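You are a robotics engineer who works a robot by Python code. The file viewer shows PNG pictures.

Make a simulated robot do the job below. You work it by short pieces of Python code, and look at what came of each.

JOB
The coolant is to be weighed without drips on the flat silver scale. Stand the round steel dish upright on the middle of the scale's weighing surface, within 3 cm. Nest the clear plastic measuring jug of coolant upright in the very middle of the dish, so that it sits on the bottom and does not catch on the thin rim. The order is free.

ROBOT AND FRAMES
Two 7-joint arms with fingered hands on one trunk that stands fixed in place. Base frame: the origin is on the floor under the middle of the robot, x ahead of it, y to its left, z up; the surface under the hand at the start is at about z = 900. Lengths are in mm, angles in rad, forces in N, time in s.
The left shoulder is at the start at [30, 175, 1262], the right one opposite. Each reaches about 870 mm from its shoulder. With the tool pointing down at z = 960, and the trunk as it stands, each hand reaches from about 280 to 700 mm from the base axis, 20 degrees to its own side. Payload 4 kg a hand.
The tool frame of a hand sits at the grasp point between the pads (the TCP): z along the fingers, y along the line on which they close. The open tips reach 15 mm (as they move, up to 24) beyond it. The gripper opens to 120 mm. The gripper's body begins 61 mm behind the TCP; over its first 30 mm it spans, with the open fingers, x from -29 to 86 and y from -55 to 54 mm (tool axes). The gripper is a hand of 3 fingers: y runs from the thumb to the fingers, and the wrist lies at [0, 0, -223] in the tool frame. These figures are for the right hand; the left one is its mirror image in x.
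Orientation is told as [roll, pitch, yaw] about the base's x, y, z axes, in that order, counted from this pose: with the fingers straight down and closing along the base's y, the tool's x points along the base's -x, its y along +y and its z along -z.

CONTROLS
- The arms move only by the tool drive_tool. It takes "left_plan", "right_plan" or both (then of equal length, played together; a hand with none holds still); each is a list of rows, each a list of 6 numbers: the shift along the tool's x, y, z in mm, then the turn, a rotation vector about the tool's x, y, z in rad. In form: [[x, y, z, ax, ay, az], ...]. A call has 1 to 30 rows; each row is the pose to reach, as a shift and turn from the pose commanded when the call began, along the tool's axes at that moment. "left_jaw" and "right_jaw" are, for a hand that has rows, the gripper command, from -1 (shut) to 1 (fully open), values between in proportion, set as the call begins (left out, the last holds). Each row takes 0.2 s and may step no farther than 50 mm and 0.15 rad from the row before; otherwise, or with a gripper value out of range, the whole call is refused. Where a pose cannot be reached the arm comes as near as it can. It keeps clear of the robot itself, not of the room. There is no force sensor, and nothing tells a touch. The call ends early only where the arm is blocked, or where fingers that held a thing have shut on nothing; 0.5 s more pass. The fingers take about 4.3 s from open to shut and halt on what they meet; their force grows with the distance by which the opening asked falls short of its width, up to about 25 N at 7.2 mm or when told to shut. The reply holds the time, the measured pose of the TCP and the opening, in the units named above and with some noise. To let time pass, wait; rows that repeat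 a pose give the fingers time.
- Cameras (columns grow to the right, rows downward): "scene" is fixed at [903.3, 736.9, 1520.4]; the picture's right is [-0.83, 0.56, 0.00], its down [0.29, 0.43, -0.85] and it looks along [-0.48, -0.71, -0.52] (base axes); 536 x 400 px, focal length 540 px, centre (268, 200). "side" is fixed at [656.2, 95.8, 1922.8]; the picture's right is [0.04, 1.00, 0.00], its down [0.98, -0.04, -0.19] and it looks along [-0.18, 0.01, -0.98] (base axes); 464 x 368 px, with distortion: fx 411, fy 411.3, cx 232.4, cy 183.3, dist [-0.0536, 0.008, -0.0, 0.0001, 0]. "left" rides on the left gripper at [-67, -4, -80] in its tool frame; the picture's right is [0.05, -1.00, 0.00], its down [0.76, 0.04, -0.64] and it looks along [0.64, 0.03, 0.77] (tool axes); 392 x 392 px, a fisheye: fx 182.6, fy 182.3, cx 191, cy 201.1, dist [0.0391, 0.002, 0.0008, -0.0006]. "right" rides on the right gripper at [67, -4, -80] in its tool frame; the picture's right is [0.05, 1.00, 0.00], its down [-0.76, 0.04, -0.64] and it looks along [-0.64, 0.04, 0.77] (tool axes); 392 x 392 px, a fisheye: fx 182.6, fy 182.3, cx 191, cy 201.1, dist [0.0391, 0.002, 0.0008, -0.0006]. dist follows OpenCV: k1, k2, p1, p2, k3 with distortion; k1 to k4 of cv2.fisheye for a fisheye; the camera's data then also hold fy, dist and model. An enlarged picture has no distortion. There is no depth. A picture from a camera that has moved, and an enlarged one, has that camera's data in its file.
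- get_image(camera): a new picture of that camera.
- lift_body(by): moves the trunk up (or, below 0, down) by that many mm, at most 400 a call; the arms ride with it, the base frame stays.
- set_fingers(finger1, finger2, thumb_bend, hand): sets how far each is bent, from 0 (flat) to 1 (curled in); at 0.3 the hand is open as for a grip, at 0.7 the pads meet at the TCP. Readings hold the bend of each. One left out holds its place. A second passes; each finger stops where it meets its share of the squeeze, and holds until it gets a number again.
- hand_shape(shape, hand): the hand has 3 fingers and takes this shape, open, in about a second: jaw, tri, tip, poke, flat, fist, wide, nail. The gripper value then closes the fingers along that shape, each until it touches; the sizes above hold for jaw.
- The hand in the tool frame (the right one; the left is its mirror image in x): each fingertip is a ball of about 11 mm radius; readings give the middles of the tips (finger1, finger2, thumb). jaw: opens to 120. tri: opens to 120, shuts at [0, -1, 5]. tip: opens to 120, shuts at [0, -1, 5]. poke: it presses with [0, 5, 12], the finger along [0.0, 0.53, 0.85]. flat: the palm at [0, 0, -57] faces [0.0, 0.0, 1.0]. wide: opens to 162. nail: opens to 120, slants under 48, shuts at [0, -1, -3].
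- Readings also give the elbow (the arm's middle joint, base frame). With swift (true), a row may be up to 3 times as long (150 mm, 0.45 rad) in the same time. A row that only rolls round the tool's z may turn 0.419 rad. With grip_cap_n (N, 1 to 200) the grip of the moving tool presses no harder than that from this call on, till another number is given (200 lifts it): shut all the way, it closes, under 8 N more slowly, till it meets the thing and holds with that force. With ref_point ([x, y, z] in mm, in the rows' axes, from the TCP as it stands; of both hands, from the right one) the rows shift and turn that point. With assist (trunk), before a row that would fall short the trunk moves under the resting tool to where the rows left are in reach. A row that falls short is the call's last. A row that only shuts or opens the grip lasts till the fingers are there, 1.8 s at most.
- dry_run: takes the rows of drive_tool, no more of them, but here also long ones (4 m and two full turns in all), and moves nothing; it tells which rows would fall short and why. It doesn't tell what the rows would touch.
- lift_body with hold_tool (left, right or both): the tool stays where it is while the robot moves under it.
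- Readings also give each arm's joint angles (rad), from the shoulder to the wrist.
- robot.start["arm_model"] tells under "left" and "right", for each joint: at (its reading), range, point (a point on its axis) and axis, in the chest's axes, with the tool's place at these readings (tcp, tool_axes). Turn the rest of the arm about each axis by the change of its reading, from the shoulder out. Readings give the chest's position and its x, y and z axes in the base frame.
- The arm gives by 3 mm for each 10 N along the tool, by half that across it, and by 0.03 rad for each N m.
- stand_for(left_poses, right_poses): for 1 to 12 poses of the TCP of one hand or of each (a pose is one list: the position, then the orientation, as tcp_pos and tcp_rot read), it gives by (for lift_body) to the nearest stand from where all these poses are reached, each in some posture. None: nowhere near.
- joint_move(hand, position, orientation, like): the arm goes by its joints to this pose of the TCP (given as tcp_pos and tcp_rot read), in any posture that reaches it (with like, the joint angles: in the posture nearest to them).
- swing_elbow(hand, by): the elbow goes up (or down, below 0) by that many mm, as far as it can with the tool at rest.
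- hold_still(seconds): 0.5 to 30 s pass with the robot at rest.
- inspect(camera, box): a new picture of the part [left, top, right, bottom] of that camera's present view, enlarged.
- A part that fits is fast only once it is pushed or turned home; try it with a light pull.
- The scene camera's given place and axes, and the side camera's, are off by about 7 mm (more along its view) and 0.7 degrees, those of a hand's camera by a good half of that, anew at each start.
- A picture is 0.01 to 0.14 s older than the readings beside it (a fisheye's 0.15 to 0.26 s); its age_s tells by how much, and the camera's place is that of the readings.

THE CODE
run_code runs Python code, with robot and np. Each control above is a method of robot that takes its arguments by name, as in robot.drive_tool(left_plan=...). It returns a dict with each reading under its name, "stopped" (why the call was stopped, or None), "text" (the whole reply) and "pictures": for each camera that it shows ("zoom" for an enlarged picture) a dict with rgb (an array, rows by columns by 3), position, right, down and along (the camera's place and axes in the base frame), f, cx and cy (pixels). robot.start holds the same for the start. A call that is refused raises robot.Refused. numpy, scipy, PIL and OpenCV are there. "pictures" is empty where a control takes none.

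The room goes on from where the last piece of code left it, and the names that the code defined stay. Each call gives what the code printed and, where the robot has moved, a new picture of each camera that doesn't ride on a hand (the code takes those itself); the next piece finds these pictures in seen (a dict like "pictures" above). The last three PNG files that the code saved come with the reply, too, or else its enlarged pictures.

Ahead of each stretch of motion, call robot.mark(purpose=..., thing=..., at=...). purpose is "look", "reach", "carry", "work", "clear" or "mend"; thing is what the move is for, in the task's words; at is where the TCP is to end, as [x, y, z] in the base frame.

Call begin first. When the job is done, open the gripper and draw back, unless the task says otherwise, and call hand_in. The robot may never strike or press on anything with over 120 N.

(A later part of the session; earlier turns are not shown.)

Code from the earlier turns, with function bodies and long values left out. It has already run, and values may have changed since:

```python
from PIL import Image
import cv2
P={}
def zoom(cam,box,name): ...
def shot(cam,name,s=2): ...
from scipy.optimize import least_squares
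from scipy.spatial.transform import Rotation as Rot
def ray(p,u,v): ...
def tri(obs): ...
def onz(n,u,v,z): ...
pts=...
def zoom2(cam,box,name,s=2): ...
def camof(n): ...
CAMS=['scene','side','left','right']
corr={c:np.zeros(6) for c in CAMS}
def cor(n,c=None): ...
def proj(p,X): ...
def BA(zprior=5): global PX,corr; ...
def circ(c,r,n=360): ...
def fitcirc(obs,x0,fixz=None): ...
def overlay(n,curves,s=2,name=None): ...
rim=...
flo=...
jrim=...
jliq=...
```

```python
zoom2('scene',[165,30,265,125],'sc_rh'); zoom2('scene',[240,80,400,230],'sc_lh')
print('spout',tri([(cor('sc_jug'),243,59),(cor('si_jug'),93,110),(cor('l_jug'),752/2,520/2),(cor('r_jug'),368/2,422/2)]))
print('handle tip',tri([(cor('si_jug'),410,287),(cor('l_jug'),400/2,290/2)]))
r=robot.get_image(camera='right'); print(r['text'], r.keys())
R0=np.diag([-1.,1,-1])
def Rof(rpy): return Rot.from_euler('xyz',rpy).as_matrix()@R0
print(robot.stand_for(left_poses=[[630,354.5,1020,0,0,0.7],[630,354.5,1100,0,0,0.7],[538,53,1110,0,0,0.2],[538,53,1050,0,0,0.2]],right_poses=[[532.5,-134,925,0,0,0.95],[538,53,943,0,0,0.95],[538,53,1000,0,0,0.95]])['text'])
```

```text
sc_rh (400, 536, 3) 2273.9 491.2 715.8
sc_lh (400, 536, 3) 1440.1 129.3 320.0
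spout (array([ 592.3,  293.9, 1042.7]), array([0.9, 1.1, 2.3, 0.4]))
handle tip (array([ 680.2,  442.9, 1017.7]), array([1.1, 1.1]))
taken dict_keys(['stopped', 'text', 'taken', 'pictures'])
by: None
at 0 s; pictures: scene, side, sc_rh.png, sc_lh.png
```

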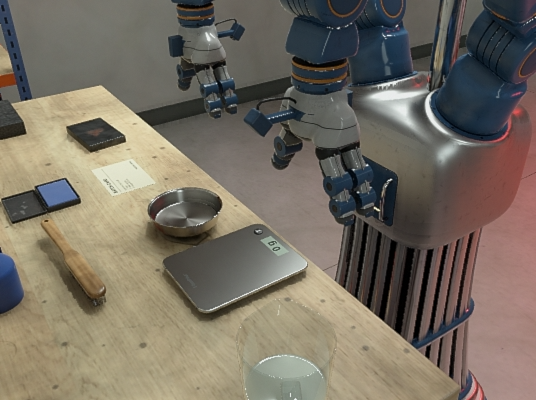

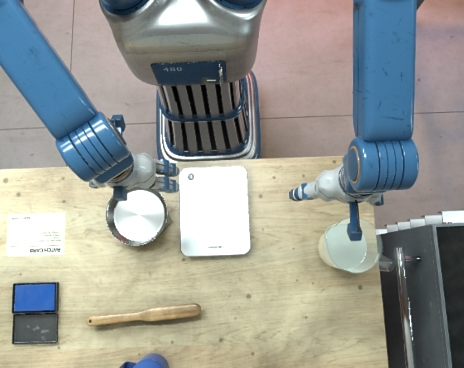

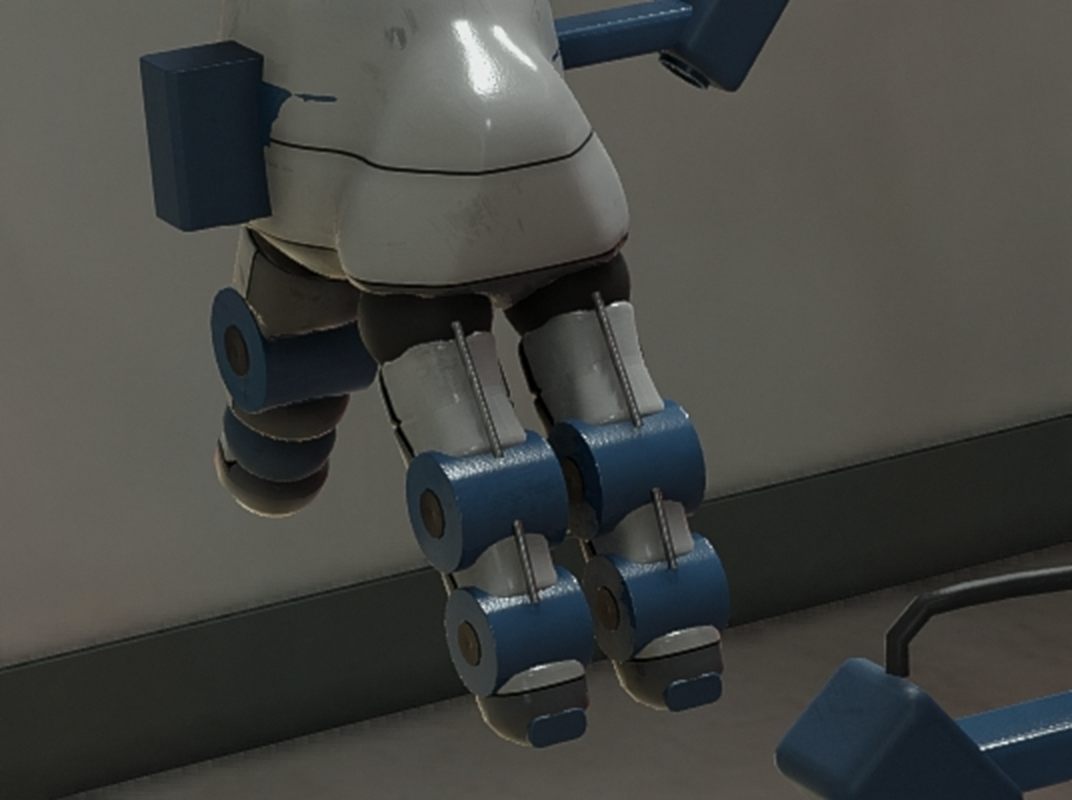

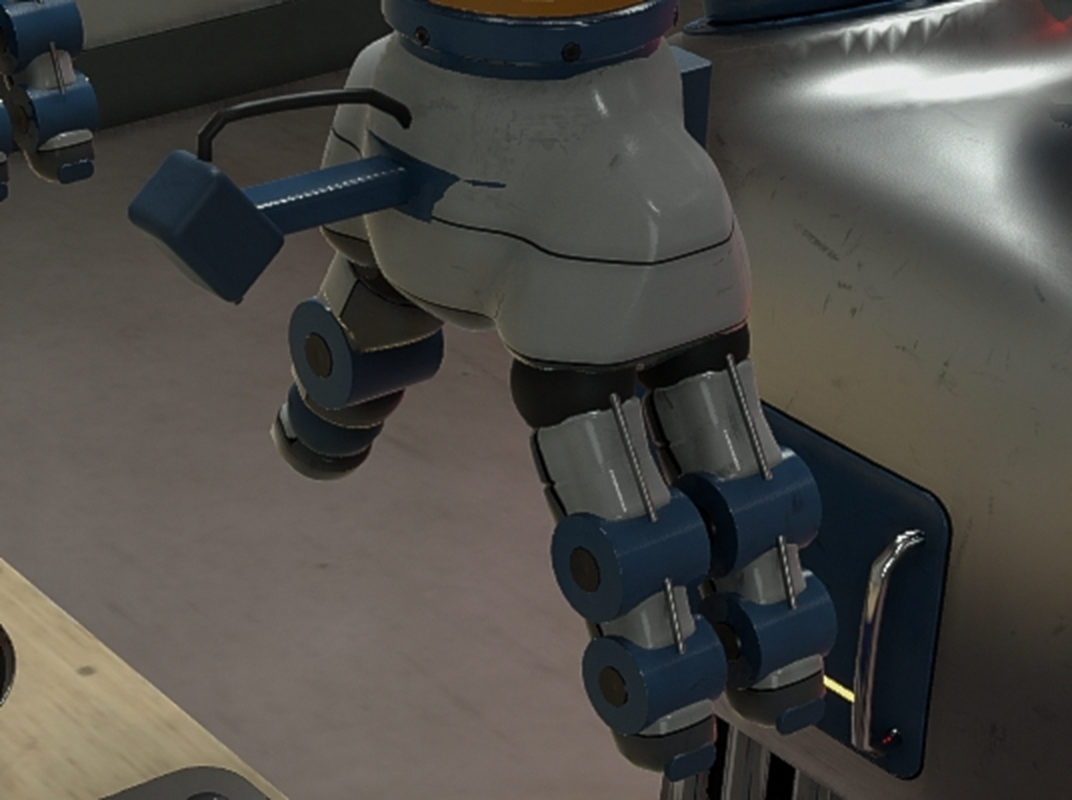

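```python
np.set_printoptions(precision=3,suppress=True)
S=robot.start
cmd={'left':(np.array([540.6,283.0,1198.2]),Rof([0,0,0])),'right':(np.array([501.3,-83.3,1186.4]),Rof([0,0,0]))}
for nm,a,b in [('pip',(585,568),(112,419)),('dip',(611,685),(127,366)),('th',(319,355),(624,439))]:
    X,e=tri([(cor('sc_lh'),a[0]/2,a[1]/2),(cor('l0'),b[0]/2,b[1]/2)]); print(nm,cmd['left'][1].T@(X-cmd['left'][0]),e)
def rows(h,poses):
    p0,Rr=cmd[h]
    return [[float(x) for x in np.r_[Rr.T@(np.array(p)-p0),Rot.from_matrix(Rr.T@R).as_rotvec()]] for p,R in poses]
def dry(h,l):
    r=robot.dry_run(**{h+'_plan':rows(h,[(q[:3],Rof(q[3:])) for q in l])}); print(h,r['text'])
dry('right',[[532.5,-134,990,0,0,0.95],[532.5,-134,920,0,0,0.95],[532.5,-134,990,0,0,0.95],[538,53,990,0,0,0.95],[538,53,938,0,0,0.95]])
dry('left',[[630,354.5,1090,0,0,0.7],[630,354.5,1015,0,0,0.7],[630,354.5,1100,0,0,0.7],[538,53,1110,0,0,0.2],[538,53,1045,0,0,0.2]])
for q in [[532.5,-134,920,0,0,0.95],[538,53,938,0,0,0.95]]: print(q,robot.stand_for(right_poses=[q])['text'])
for q in [[630,354.5,1015,0,0,0.7],[630,354.5,1100,0,0,0.7],[538,53,1110,0,0,0.2],[538,53,1045,0,0,0.2]]: print(q,robot.stand_for(left_poses=[q])['text'])
```

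```text
pip [-26.649  60.375 -28.101] [0.708 0.708]
dip [-26.441  70.826  -5.546] [1.021 1.021]
th [-13.299 -53.775 -26.288] [0.623 0.623]
right every row is in reach
right fingertips at the last pose, as now bent (base frame): [[472.0, 81.0, 934.0], [490.0, 106.0, 934.0], [597.0, 11.0, 936.0]]
left every row is in reach
left fingertips at the last pose, as now bent (base frame): [[539.0, 126.0, 1040.0], [510.0, 120.0, 1040.0], [553.0, -18.0, 1042.0]]
[532.5, -134, 920, 0, 0, 0.95] by: 0.0
[538, 53, 938, 0, 0, 0.95] by: -100.0
[630, 354.5, 1015, 0, 0, 0.7] by: None
[630, 354.5, 1100, 0, 0, 0.7] by: None
[538, 53, 1110, 0, 0, 0.2] by: 0.0
[538, 53, 1045, 0, 0, 0.2] by: 0.0
at 0 s; pictures: scene, side
```

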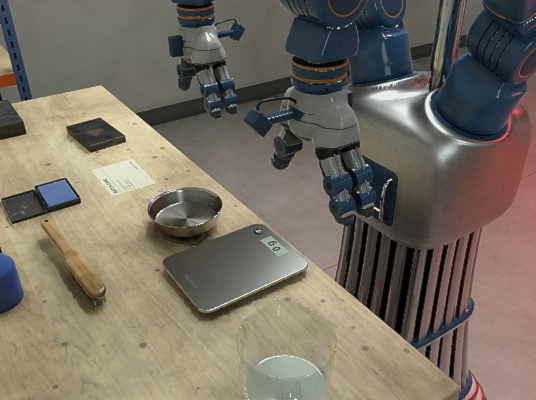

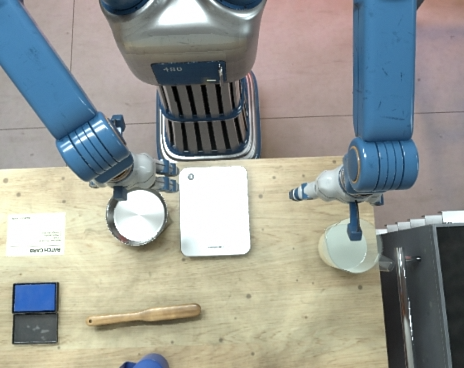

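```python
lip=fitcirc([('r_dish',2,[(375,163),(145,420)]),('sc_dish2',2,[(127,325),(600,73),(950,258)]),('si_dish2',2,[(63,335)])],[532,-134,932,71])
from scipy.interpolate import CubicSpline
from scipy.spatial.transform import Slerp
def mj(n):
    t=np.arange(1,n+1)/n; return 10*t**3-15*t**4+6*t**5
def ease(n):
    t=np.arange(1,n+1)/n; return .5-.5*np.cos(np.pi*t)
def bez(ctrl,m=400):
    from scipy.special import comb
    c=np.array(ctrl,float);k=len(c)-1;t=np.linspace(0,1,m)[:,None]
    return sum(comb(k,i)*t**i*(1-t)**(k-i)*c[i] for i in range(k+1))
def path(h,ctrl,R1,n,rot=(0,1),prof=ease,start=None):
    p0,Rr=start or cmd[h]
    C=bez([p0]+list(ctrl)); L=np.r_[0,np.cumsum(np.linalg.norm(np.diff(C,axis=0),axis=1))]+np.linspace(0,1e-6,len(C))
    sl=Slerp([0,1],Rot.from_matrix([Rr,R1])); out=[]
    for s in prof(n):
        p=np.array([np.interp(s*L[-1],L,C[:,i]) for i in range(3)])
        a=np.clip((s-rot[0])/(rot[1]-rot[0]),0,1)
        if rot!=(0,1): a=a*a*(3-2*a)
        out.append((p,sl(a).as_matrix()))
    return out
def show(r,h):
    print('t',r['t'],'stopped',r['stopped'])
    for k in ['tcp_pos','tcp_rot','width','bend','fingertips','joint angles','elbow']: print(' ',k,r[h+'_'+k])
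    print('  chest',r['chest position'],' cmd',cmd[h][0],Rot.from_matrix(cmd[h][1]@R0).as_euler('xyz'))
def go(h,poses,jaw=None,**kw):
    a={h+'_plan':rows(h,poses)}
    if jaw is not None: a[h+'_jaw']=jaw
    r=robot.drive_tool(**a,**kw); cmd[h]=(np.array(poses[-1][0],float),poses[-1][1]); show(r,h)
    if r['stopped']: print(r['text'])
    return r
def Rdish(az,tau):
    er=np.array([np.cos(az),np.sin(az),0]);ez=np.array([0,0,1.])
    z=-np.sin(tau)*er-np.cos(tau)*ez;y=np.cos(tau)*er-np.sin(tau)*ez
    return np.array([np.cross(y,z),y,z]).T,er
Rd,er=Rdish(np.radians(148),np.radians(16))
gd=np.array([532.5,-134.3,932.5])+72.5*er
pre=gd-50*Rd[:,2]
pl=np.array([538,52.6,951.2])+72.5*er
print(gd,pre,pl)
print(robot.dry_run(right_plan=rows('right',[(pre,Rd),(gd,Rd),(gd+[0,0,70],Rd),(pl+[0,0,50],Rd),(pl,Rd)]))['text'])
pp=path('right',[pre-70*Rd[:,2],pre],Rd,17)
print(robot.dry_run(right_plan=rows('right',pp))['text'])
dry('left',[[535,320,1020,0,-1.2,0.35],[615,349,985,0,-1.2,0.35],[615,349,1080,0,-1.2,0.35],[523,58,1080,0,-1.2,-0.4],[523,58,1015,0,-1.2,-0.4],[440,93,1050,0,-1.2,-0.4]])
```

```text
fit [ 532.542 -134.218  936.471   71.037] res [-0.32  -0.035 -0.157 -0.102  0.32   0.319]
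[471.017 -95.881 932.5  ] [459.329 -88.578 980.563] [476.517  91.019 951.2  ]
every row is in reach
right fingertips at the last pose, as now bent (base frame): [[413.0, 113.0, 928.0], [429.0, 139.0, 928.0], [536.0, 54.0, 969.0]]
every row is in reach
right fingertips at the last pose, as now bent (base frame): [[396.0, -66.0, 957.0], [411.0, -41.0, 957.0], [519.0, -126.0, 998.0]]
left every row is in reach
left fingertips at the last pose, as now bent (base frame): [[478.0, 154.0, 1063.0], [468.0, 159.0, 1035.0], [415.0, 26.0, 1049.0]]
at 0 s; pictures: scene, side
```

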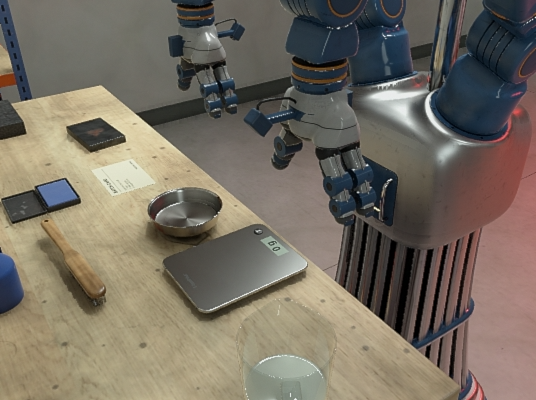

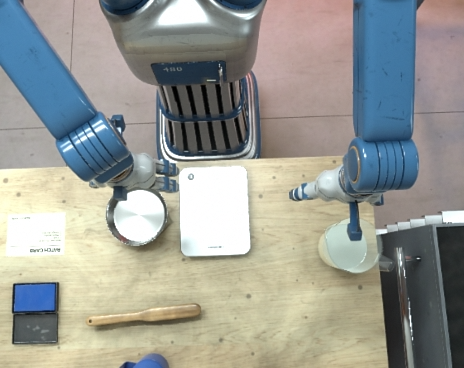

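```python
Rd,er=Rdish(np.radians(148),np.radians(13))
gd=np.array([532.5,-134.3,932.0])+71.7*er
pre=gd-48*Rd[:,2]
robot.mark(purpose='reach',thing='round steel dish',at=[float(x) for x in gd])
r=go('right',path('right',[pre-70*Rd[:,2],pre],Rd,16),jaw=-0.56)
shot('right','r1')
zoom2('right',[100,110,290,290],'r1z')
zoom2('scene',[140,140,270,250],'sc1')
```

```text
t 3.5 stopped None
  tcp_pos [462.7, -89.0, 979.1]
  tcp_rot [-0.225, -0.001, 1.015]
  width 27.2
  bend [0.62, 0.62, 0.61]
  fingertips [[15.5, 24.1, 3.9], [-15.0, 23.6, 4.0], [0.4, -25.2, 1.9]]
  joint angles [-0.197, 0.874, 0.012, 1.986, -1.272, 0.527, -1.215]
  elbow [302.3, -186.3, 1455.5]
  chest [0.2, 0.1, 1261.2]  cmd [462.538 -90.583 978.77 ] [-0.227  0.     1.012]
r1z (392, 392, 3) 317.9 186.0 198.4
sc1 (400, 536, 3) 1963.8 497.1 218.2
at 4 s; pictures: scene, side, r1.png, r1z.png, sc1.png
```

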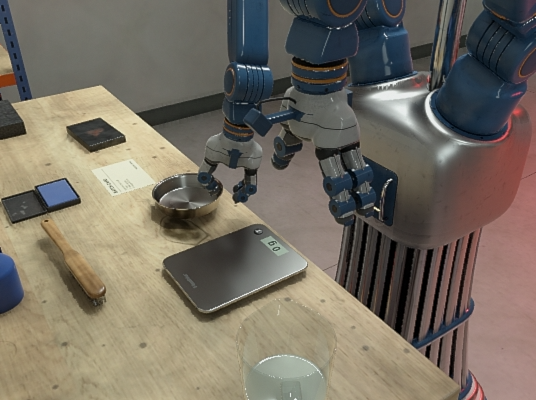

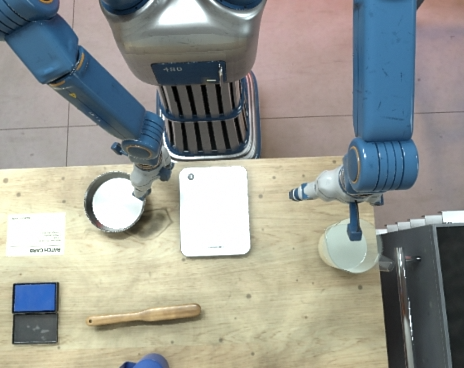

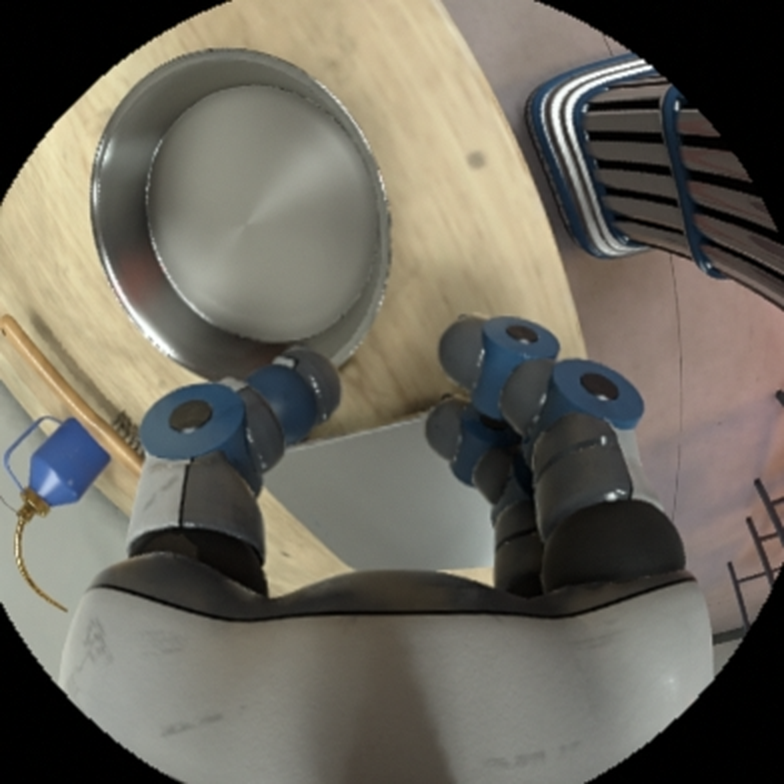

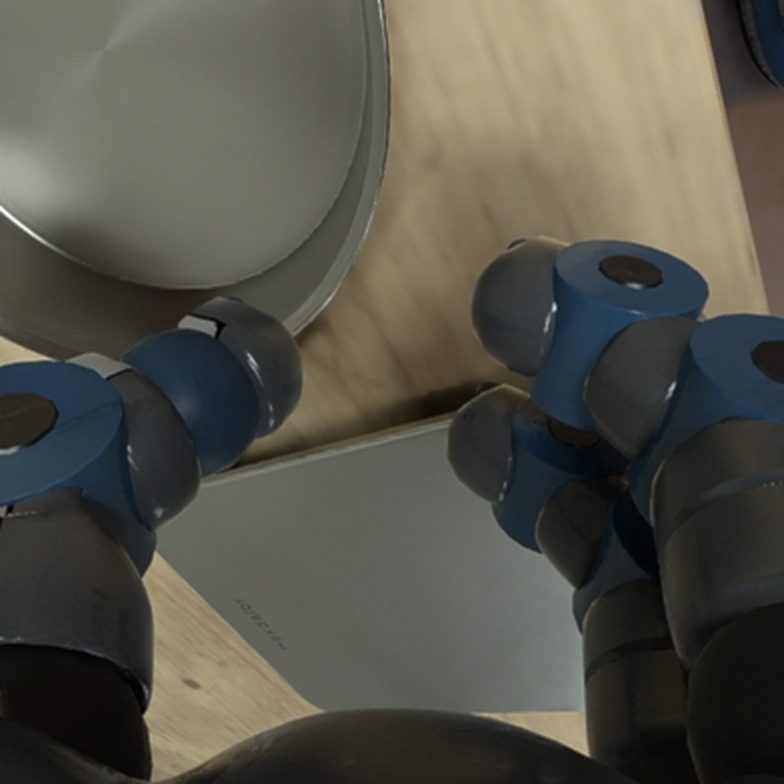

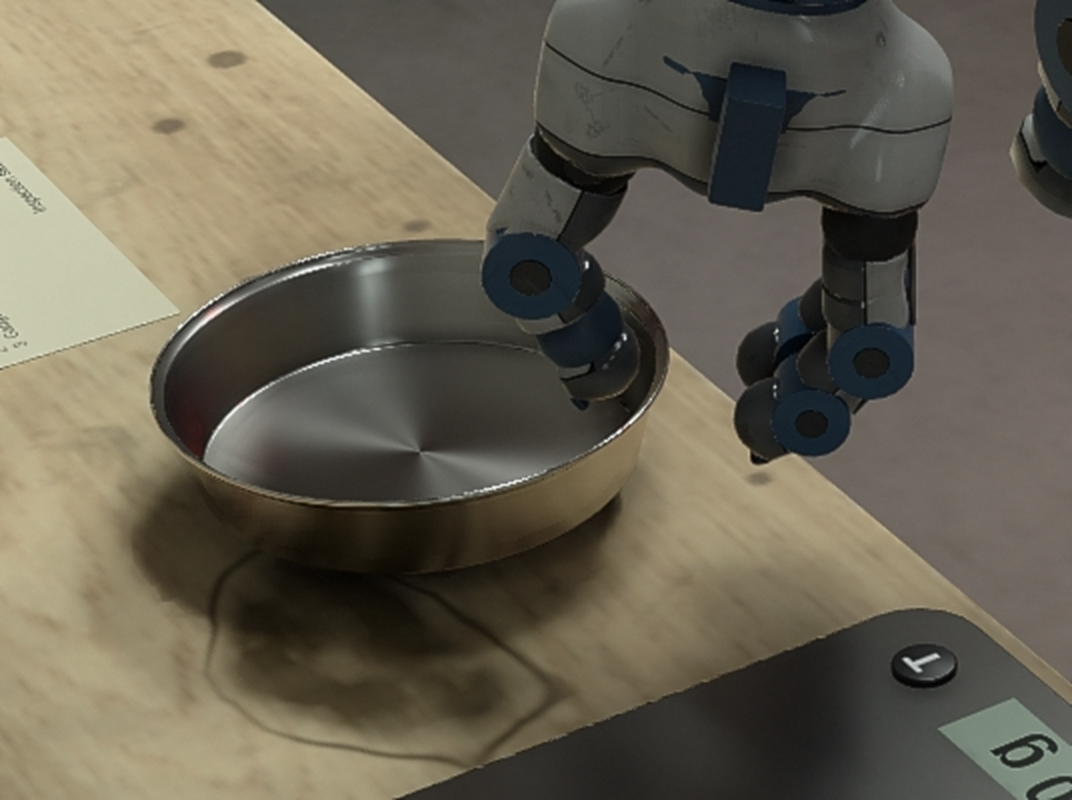

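```python
zoom2('side',[75,165,165,243],'si2'); zoom2('right',[40,15,205,200],'r2z'); zoom2('scene',[143,165,233,234],'sc2')
```

```text
si2 (374, 464, 3) 1953.6 769.9 87.6
r2z (392, 392, 3) 173.7 372.3 372.3
sc2 (400, 536, 3) 3130.7 731.8 202.9
at 4 s; pictures: si2.png, r2z.png, sc2.png
```

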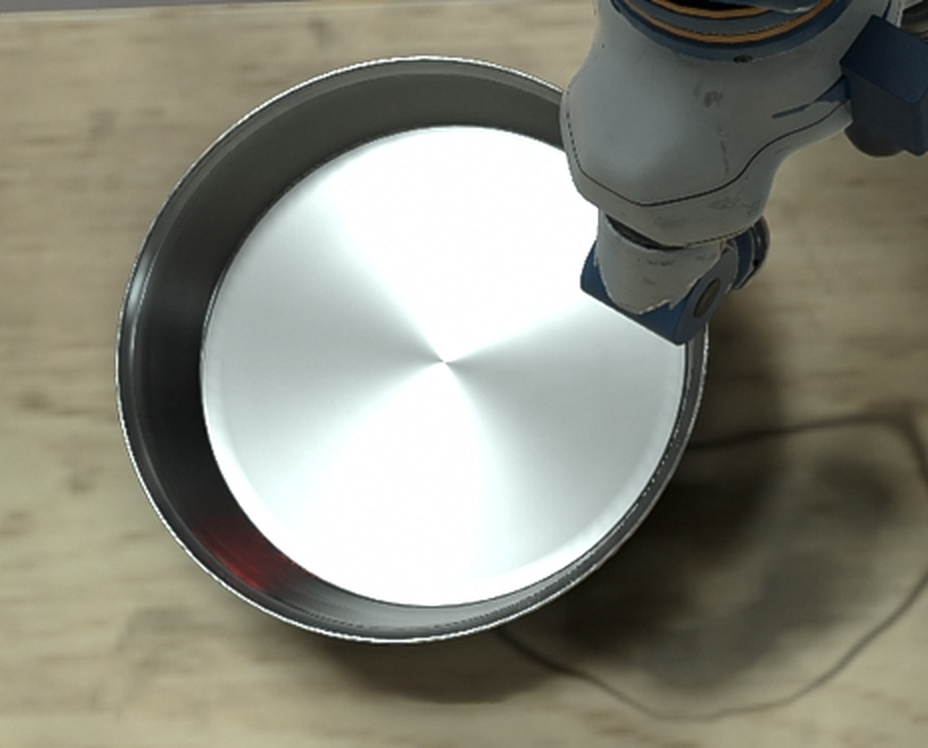

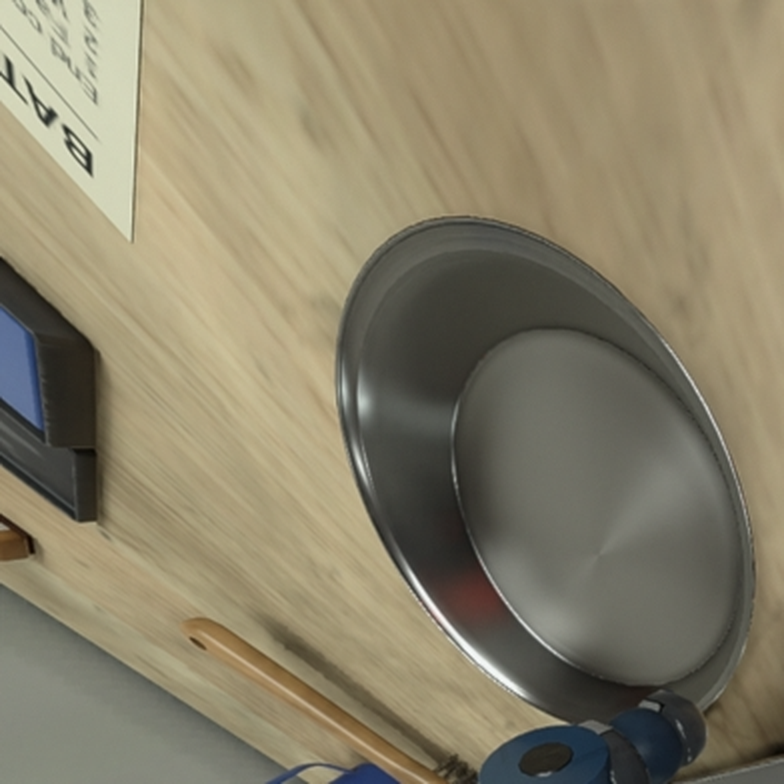

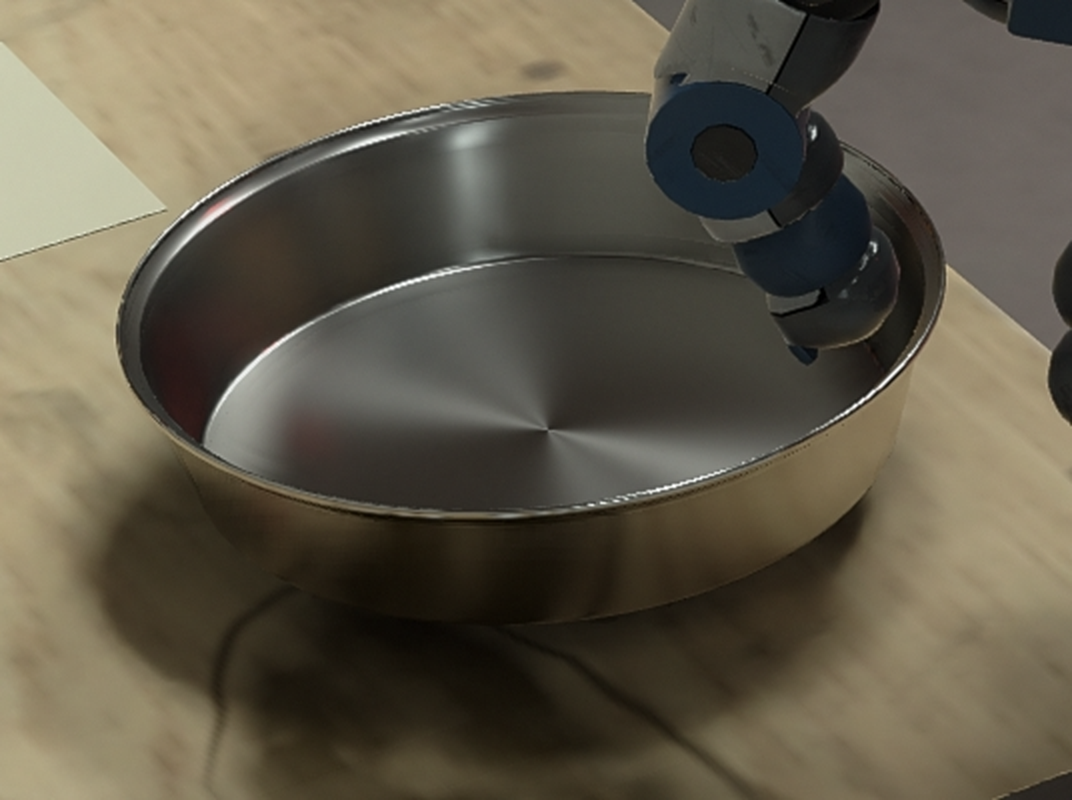

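```python
h2=lambda u,v:((u+.5)/2-.5,(v+.5)/2-.5)
pts['dishc2']=[('sc2',*h2(548,429)),('si2',*h2(445,361)),('r1z',*h2(106,50))]
pts['card3'].append(('r2z',*h2(132,241)))
pts['card2'].append(('sc2',*h2(167,209)))
pts['knot7']=[('sc2',*h2(543,70))]
print('knot7',onz(cor('sc2'),*h2(543,70),897.4),onz(cor('sc1'),*h2(760,479),897.4),onz(cor('r1'),*h2(476,160),897.4))
pts['knot7']=[('sc1',*h2(760,479)),('r1',*h2(476,160))]
BA()
rim2=fitcirc([('r2z',2,[(460,215),(335,380),(755,570),(440,630)]),('sc2',2,[(116,335),(590,91),(946,272),(490,520)]),('si2',2,[(116,370),(400,643),(709,360),(430,56)])],[495,-184,940,75])
tp=np.array(r['right_tcp_pos']);Rm=Rof(r['right_tcp_rot'])
tips=[tp+Rm@np.array(t) for t in r['right_fingertips']]
def ball(n,c,rad=11):
    p=cor(n);t=np.linspace(0,2*np.pi,30)[:,None];return c+rad*(np.cos(t)*p['right']+np.sin(t)*p['down'])
overlay('sc1',[ball('sc1',t) for t in tips]+[np.array([PX['dTL'],PX['dBL']])])
zoom2('side',[305,205,405,285],'si_jug2')
overlay('si_jug2',[circ(jrim,jrim[3],90),circ(jliq,jliq[3],90)])
```

```text
knot7 [ 428.905 -334.278  897.4  ] [ 415.384 -134.704  897.4  ] [ 414.814 -138.642  897.4  ]
cost 365.6542033891994 ztable 901.99470460628
scene [-4.654 -2.691 17.327] [ 0.269 -0.306 -0.059]
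side [ 8.893 -6.112 12.773] [ 0.198 -0.657  0.56 ]
left [0.468 1.796 4.318] [-0.092 -0.277  0.086]
right [ 0.599 -5.123 -7.983] [-0.219 -0.025  0.054]
dishc [ 525.704 -131.965  914.216] [0.473 0.81  0.688 0.327]
dTL [424.93   23.308 921.149] [0.629 1.475 1.092 0.354]
dTR [425.08   82.516 921.145] [0.378 0.919 0.697 0.417]
dBR [448.947  82.562 921.458] [0.259 0.776 0.293 0.681]
dBL [448.755  23.18  921.043] [0.622 0.949 0.581 0.363]
knot1 [489.752 168.639 902.058] [0.392 0.368 0.58  0.364]
knot2 [637.295 -26.643 901.925] [0.531 0.583 0.923 0.652]
knot3 [443.088 204.976 902.019] [0.733 1.284 0.536 1.376]
knot4 [442.949 279.78  902.064] [0.744 0.627 0.63 ]
knot5 [454.885 321.419 901.989] [0.036 0.036]
knot6 [408.985 360.039 902.039] [0.625 0.869 0.443]
card1 [ 509.29  -468.786  902.018] [0.689 0.689]
card2 [ 510.59  -320.676  902.207] [0.494 0.72  0.461 0.546 0.229]
card3 [ 613.668 -323.382  901.778] [0.428 1.665 3.7   4.54 ]
card4 [ 612.686 -469.804  902.12 ] [0.374 0.84  0.856]
dishc2 [ 497.947 -171.974  927.531] [3.589 9.183 7.185]
knot7 [ 408.261 -141.3    901.727] [2.906 2.906]
fit [ 499.675 -171.194  951.373   69.437] res [-12.735  -6.443  -0.881  -0.145   4.295   4.257   3.468   1.972  15.443
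  -0.431  -6.371  10.34 ]
si_jug2 (374, 464, 3) 1869.7 -331.0 -96.6
at 4 s; pictures: ov_sc1.png, si_jug2.png, ov_si_jug2.png
```

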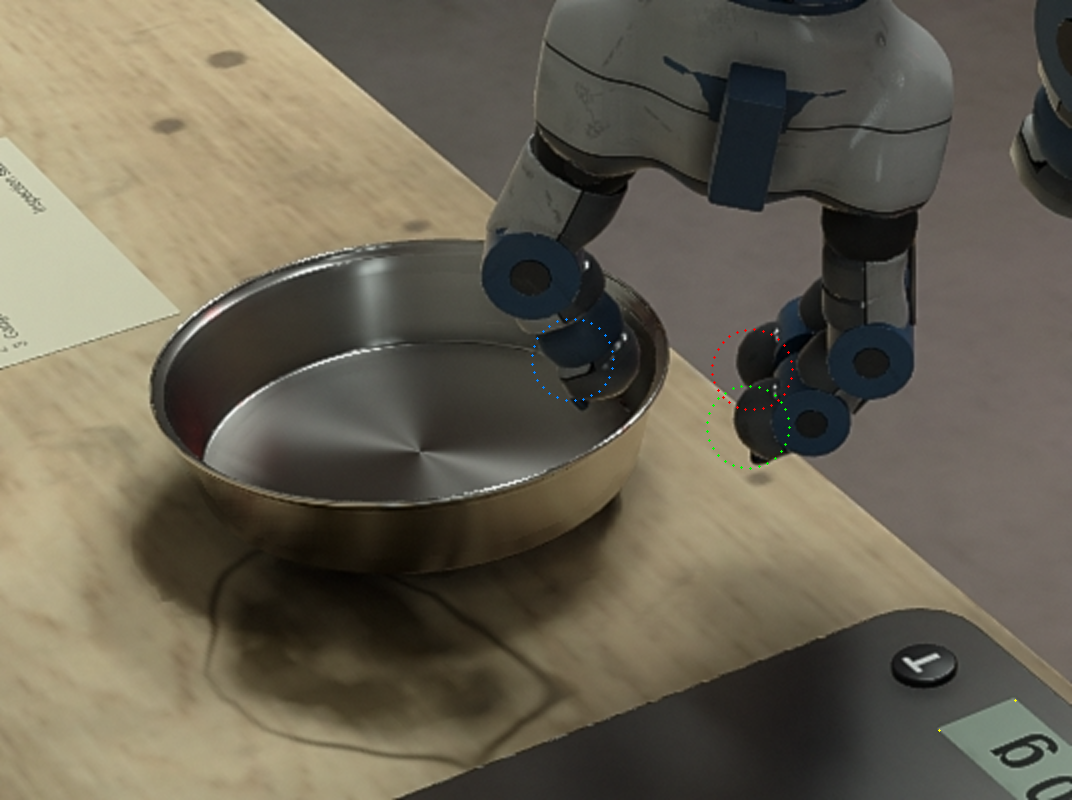

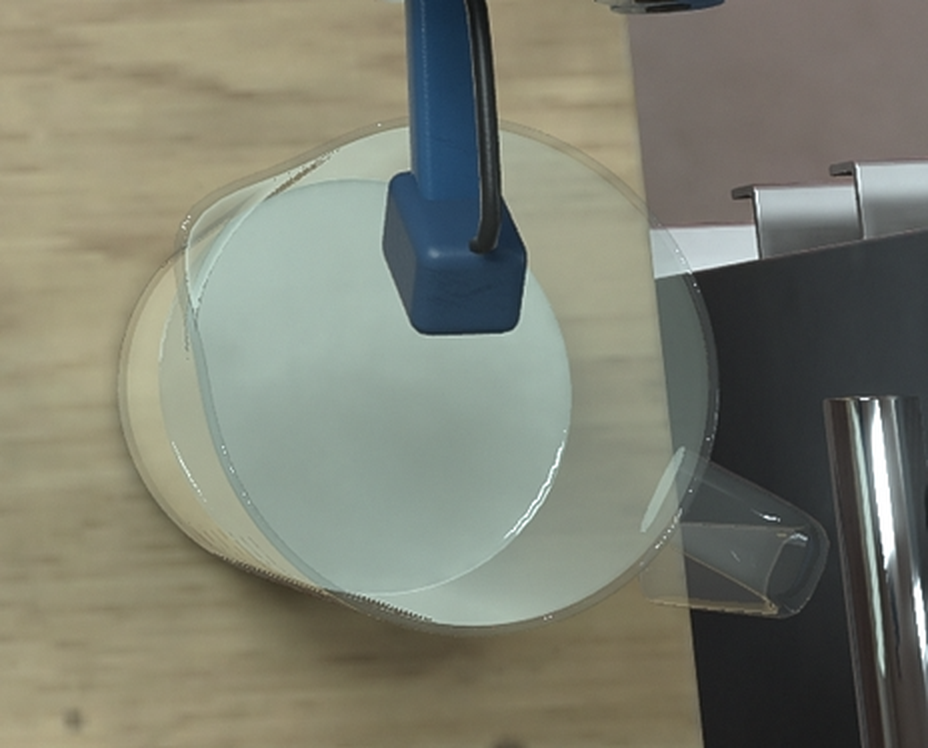

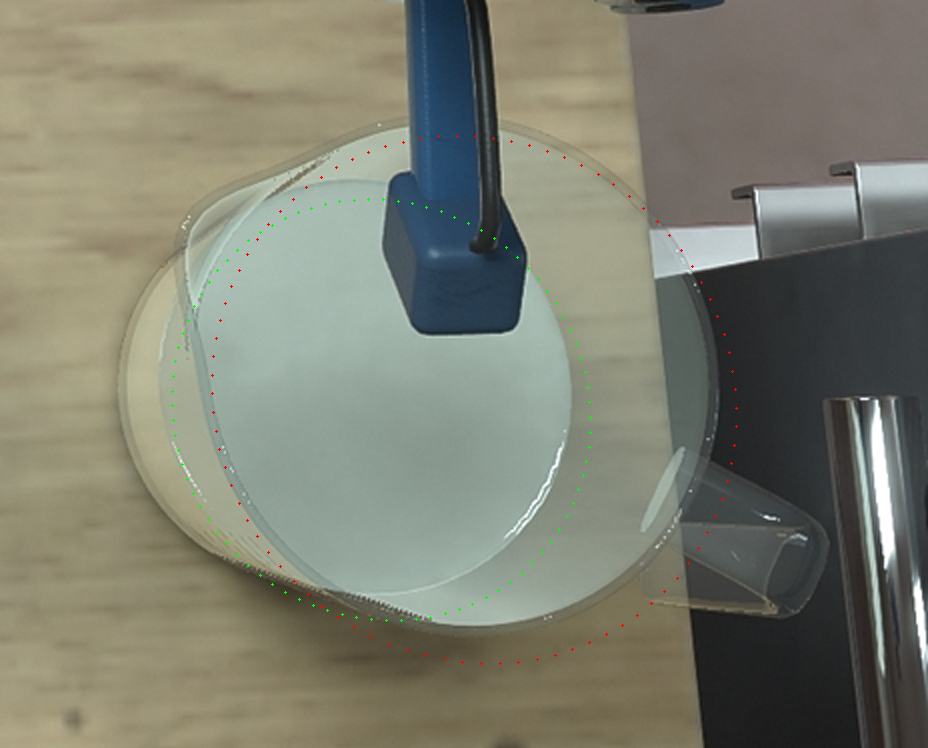

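```python
d2=pts.pop('dishc2'); pts['card3'].pop(); k7=pts.pop('knot7')
import io,contextlib
with contextlib.redirect_stdout(io.StringIO()): BA()
for n,u,v in d2+[('sc1',*h2(421,451)),('r1',*h2(247,228)),('r2z',*h2(601,551))]: print(n,P[n]['age_s'],onz(cor(n),u,v,909.4))
print(tri([(cor(n),u,v) for n,u,v in d2[:2]]))
print('card3',onz(cor('r2z'),*h2(132,241),897.4),PX['card3'])
for o in [('r2z',2,[(460,215),(335,380),(755,570),(440,630)]),('sc2',2,[(116,335),(590,91),(946,272),(490,520)]),('si2',2,[(116,370),(400,643),(709,360),(430,56)])]:
    fitcirc([o],[495,-184,940,75],fixz=938.3)
print({k:v for k,v in P['r2z'].items() if k!='rgb'})
overlay('sc1',[ball('sc1',t) for t in tips])
shot('right','r3'); zoom2('left',[330,90,392,175],'l3')
```

```text
sc2 0.045 [ 499.952 -187.978  909.4  ]
si2 0.052 [ 498.813 -188.528  909.4  ]
r1z 0.201 [ 515.751 -161.468  909.4  ]
sc1 0.045 [ 499.686 -187.89   909.4  ]
r1 0.201 [ 516.188 -160.46   909.4  ]
r2z 0.201 [ 513.87  -162.378  909.4  ]
(array([ 499.097, -188.881,  908.705]), array([0.421, 0.421]))
card3 [ 620.535 -325.886  897.4  ] [ 623.421 -324.878  897.355]
fit [ 516.777 -161.754  909.555   75.228] res [-0.013  0.025  0.01  -0.021]
fit [ 499.843 -188.579  940.      75.543] res [-0.303  0.622 -0.317  0.605]
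fit [ 498.804 -188.496  948.273   75.484] res [ 0.102 -0.109  0.104 -0.098]
{'position': array([ 414.8, -141. , 1056.5]), 'right': array([-0.855,  0.469, -0.222]), 'down': array([0.248, 0.745, 0.619]), 'along': array([ 0.456,  0.474, -0.753]), 'f': 173.7, 'cx': 372.3, 'cy': 372.3, 'age_s': 0.201}
l3 (392, 392, 3) 199.0 -35.0 426.6
at 4 s; pictures: ov_sc1.png, r3.png, l3.png
```

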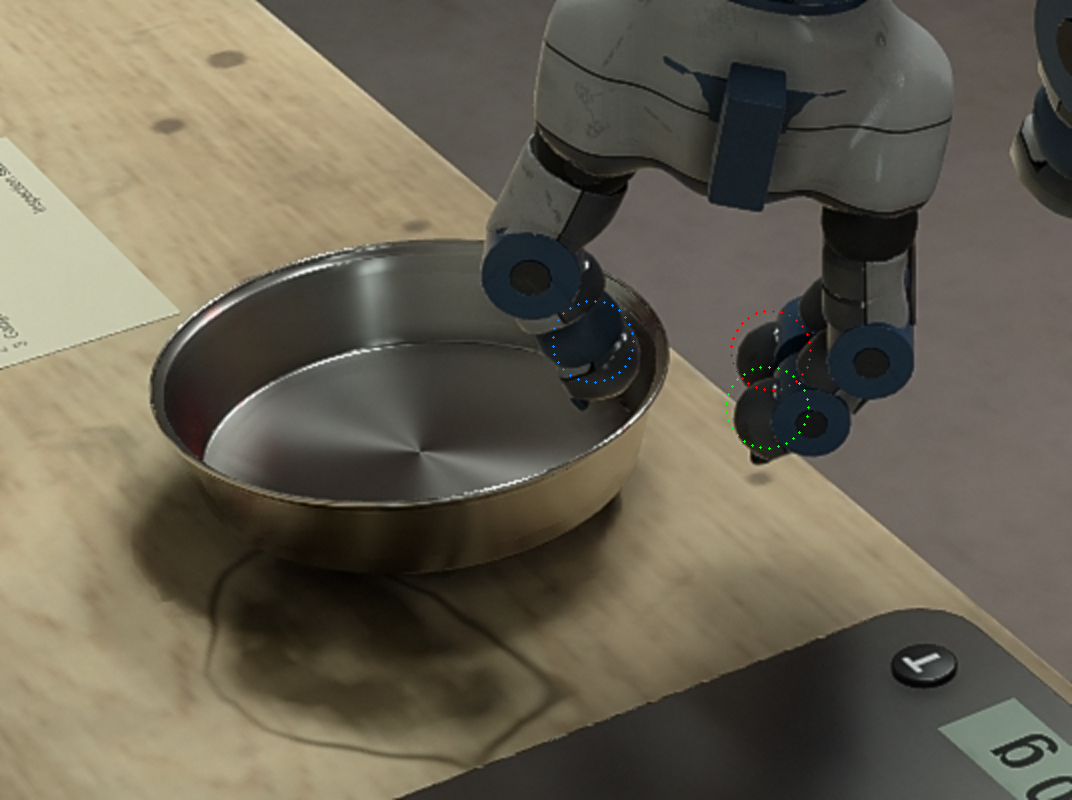

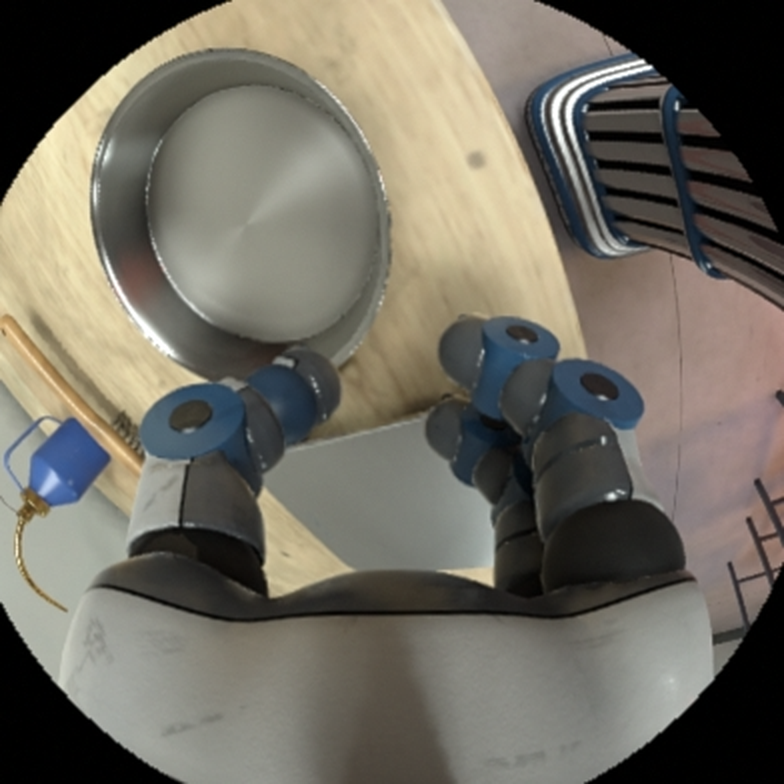

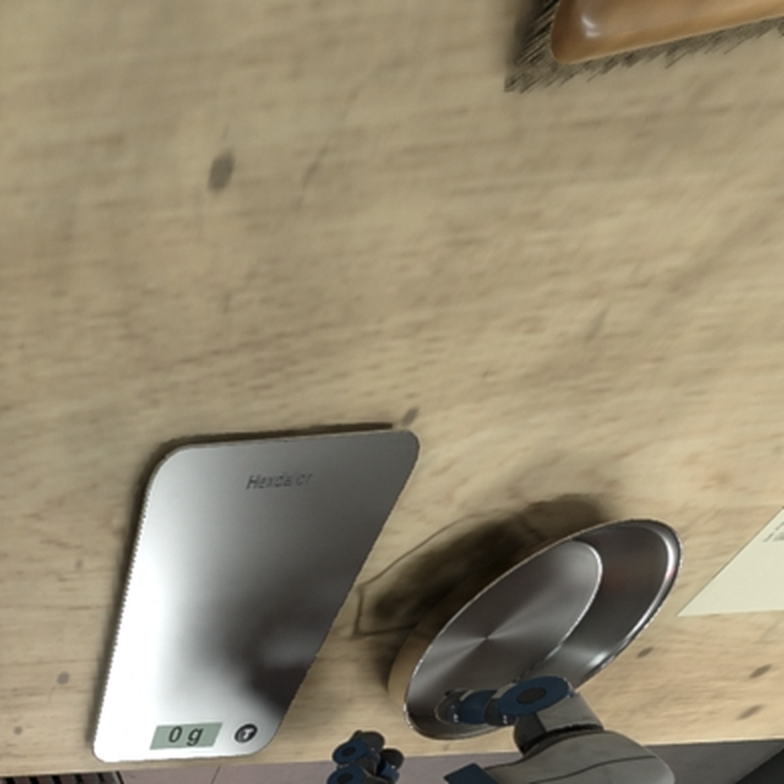

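```python
robot.mark(purpose='look',thing='round steel dish',at=[float(x) for x in cmd['right'][0]])
r=robot.hold_still(seconds=0.5); show(r,'right')
zoom2('side',[65,158,155,236],'si4'); zoom2('right',[50,0,215,185],'r4z'); zoom2('scene',[143,160,243,234],'sc4')
```

```text
t 4.1 stopped None
  tcp_pos [461.9, -90.3, 979.8]
  tcp_rot [-0.225, -0.001, 1.015]
  width 27.2
  bend [0.62, 0.62, 0.61]
  fingertips [[15.5, 24.1, 3.9], [-15.0, 23.6, 4.0], [0.4, -25.2, 1.9]]
  joint angles [-0.195, 0.874, 0.014, 1.986, -1.269, 0.531, -1.218]
  elbow [302.3, -186.3, 1455.5]
  chest [0.2, 0.1, 1261.2]  cmd [462.538 -90.583 978.77 ] [-0.227  0.     1.012]
si4 (374, 464, 3) 1951.5 817.5 121.1
r4z (392, 392, 3) 166.4 356.6 356.6
sc4 (400, 536, 3) 2894.7 670.0 216.1
at 4 s; pictures: scene, side, si4.png, r4z.png, sc4.png
```

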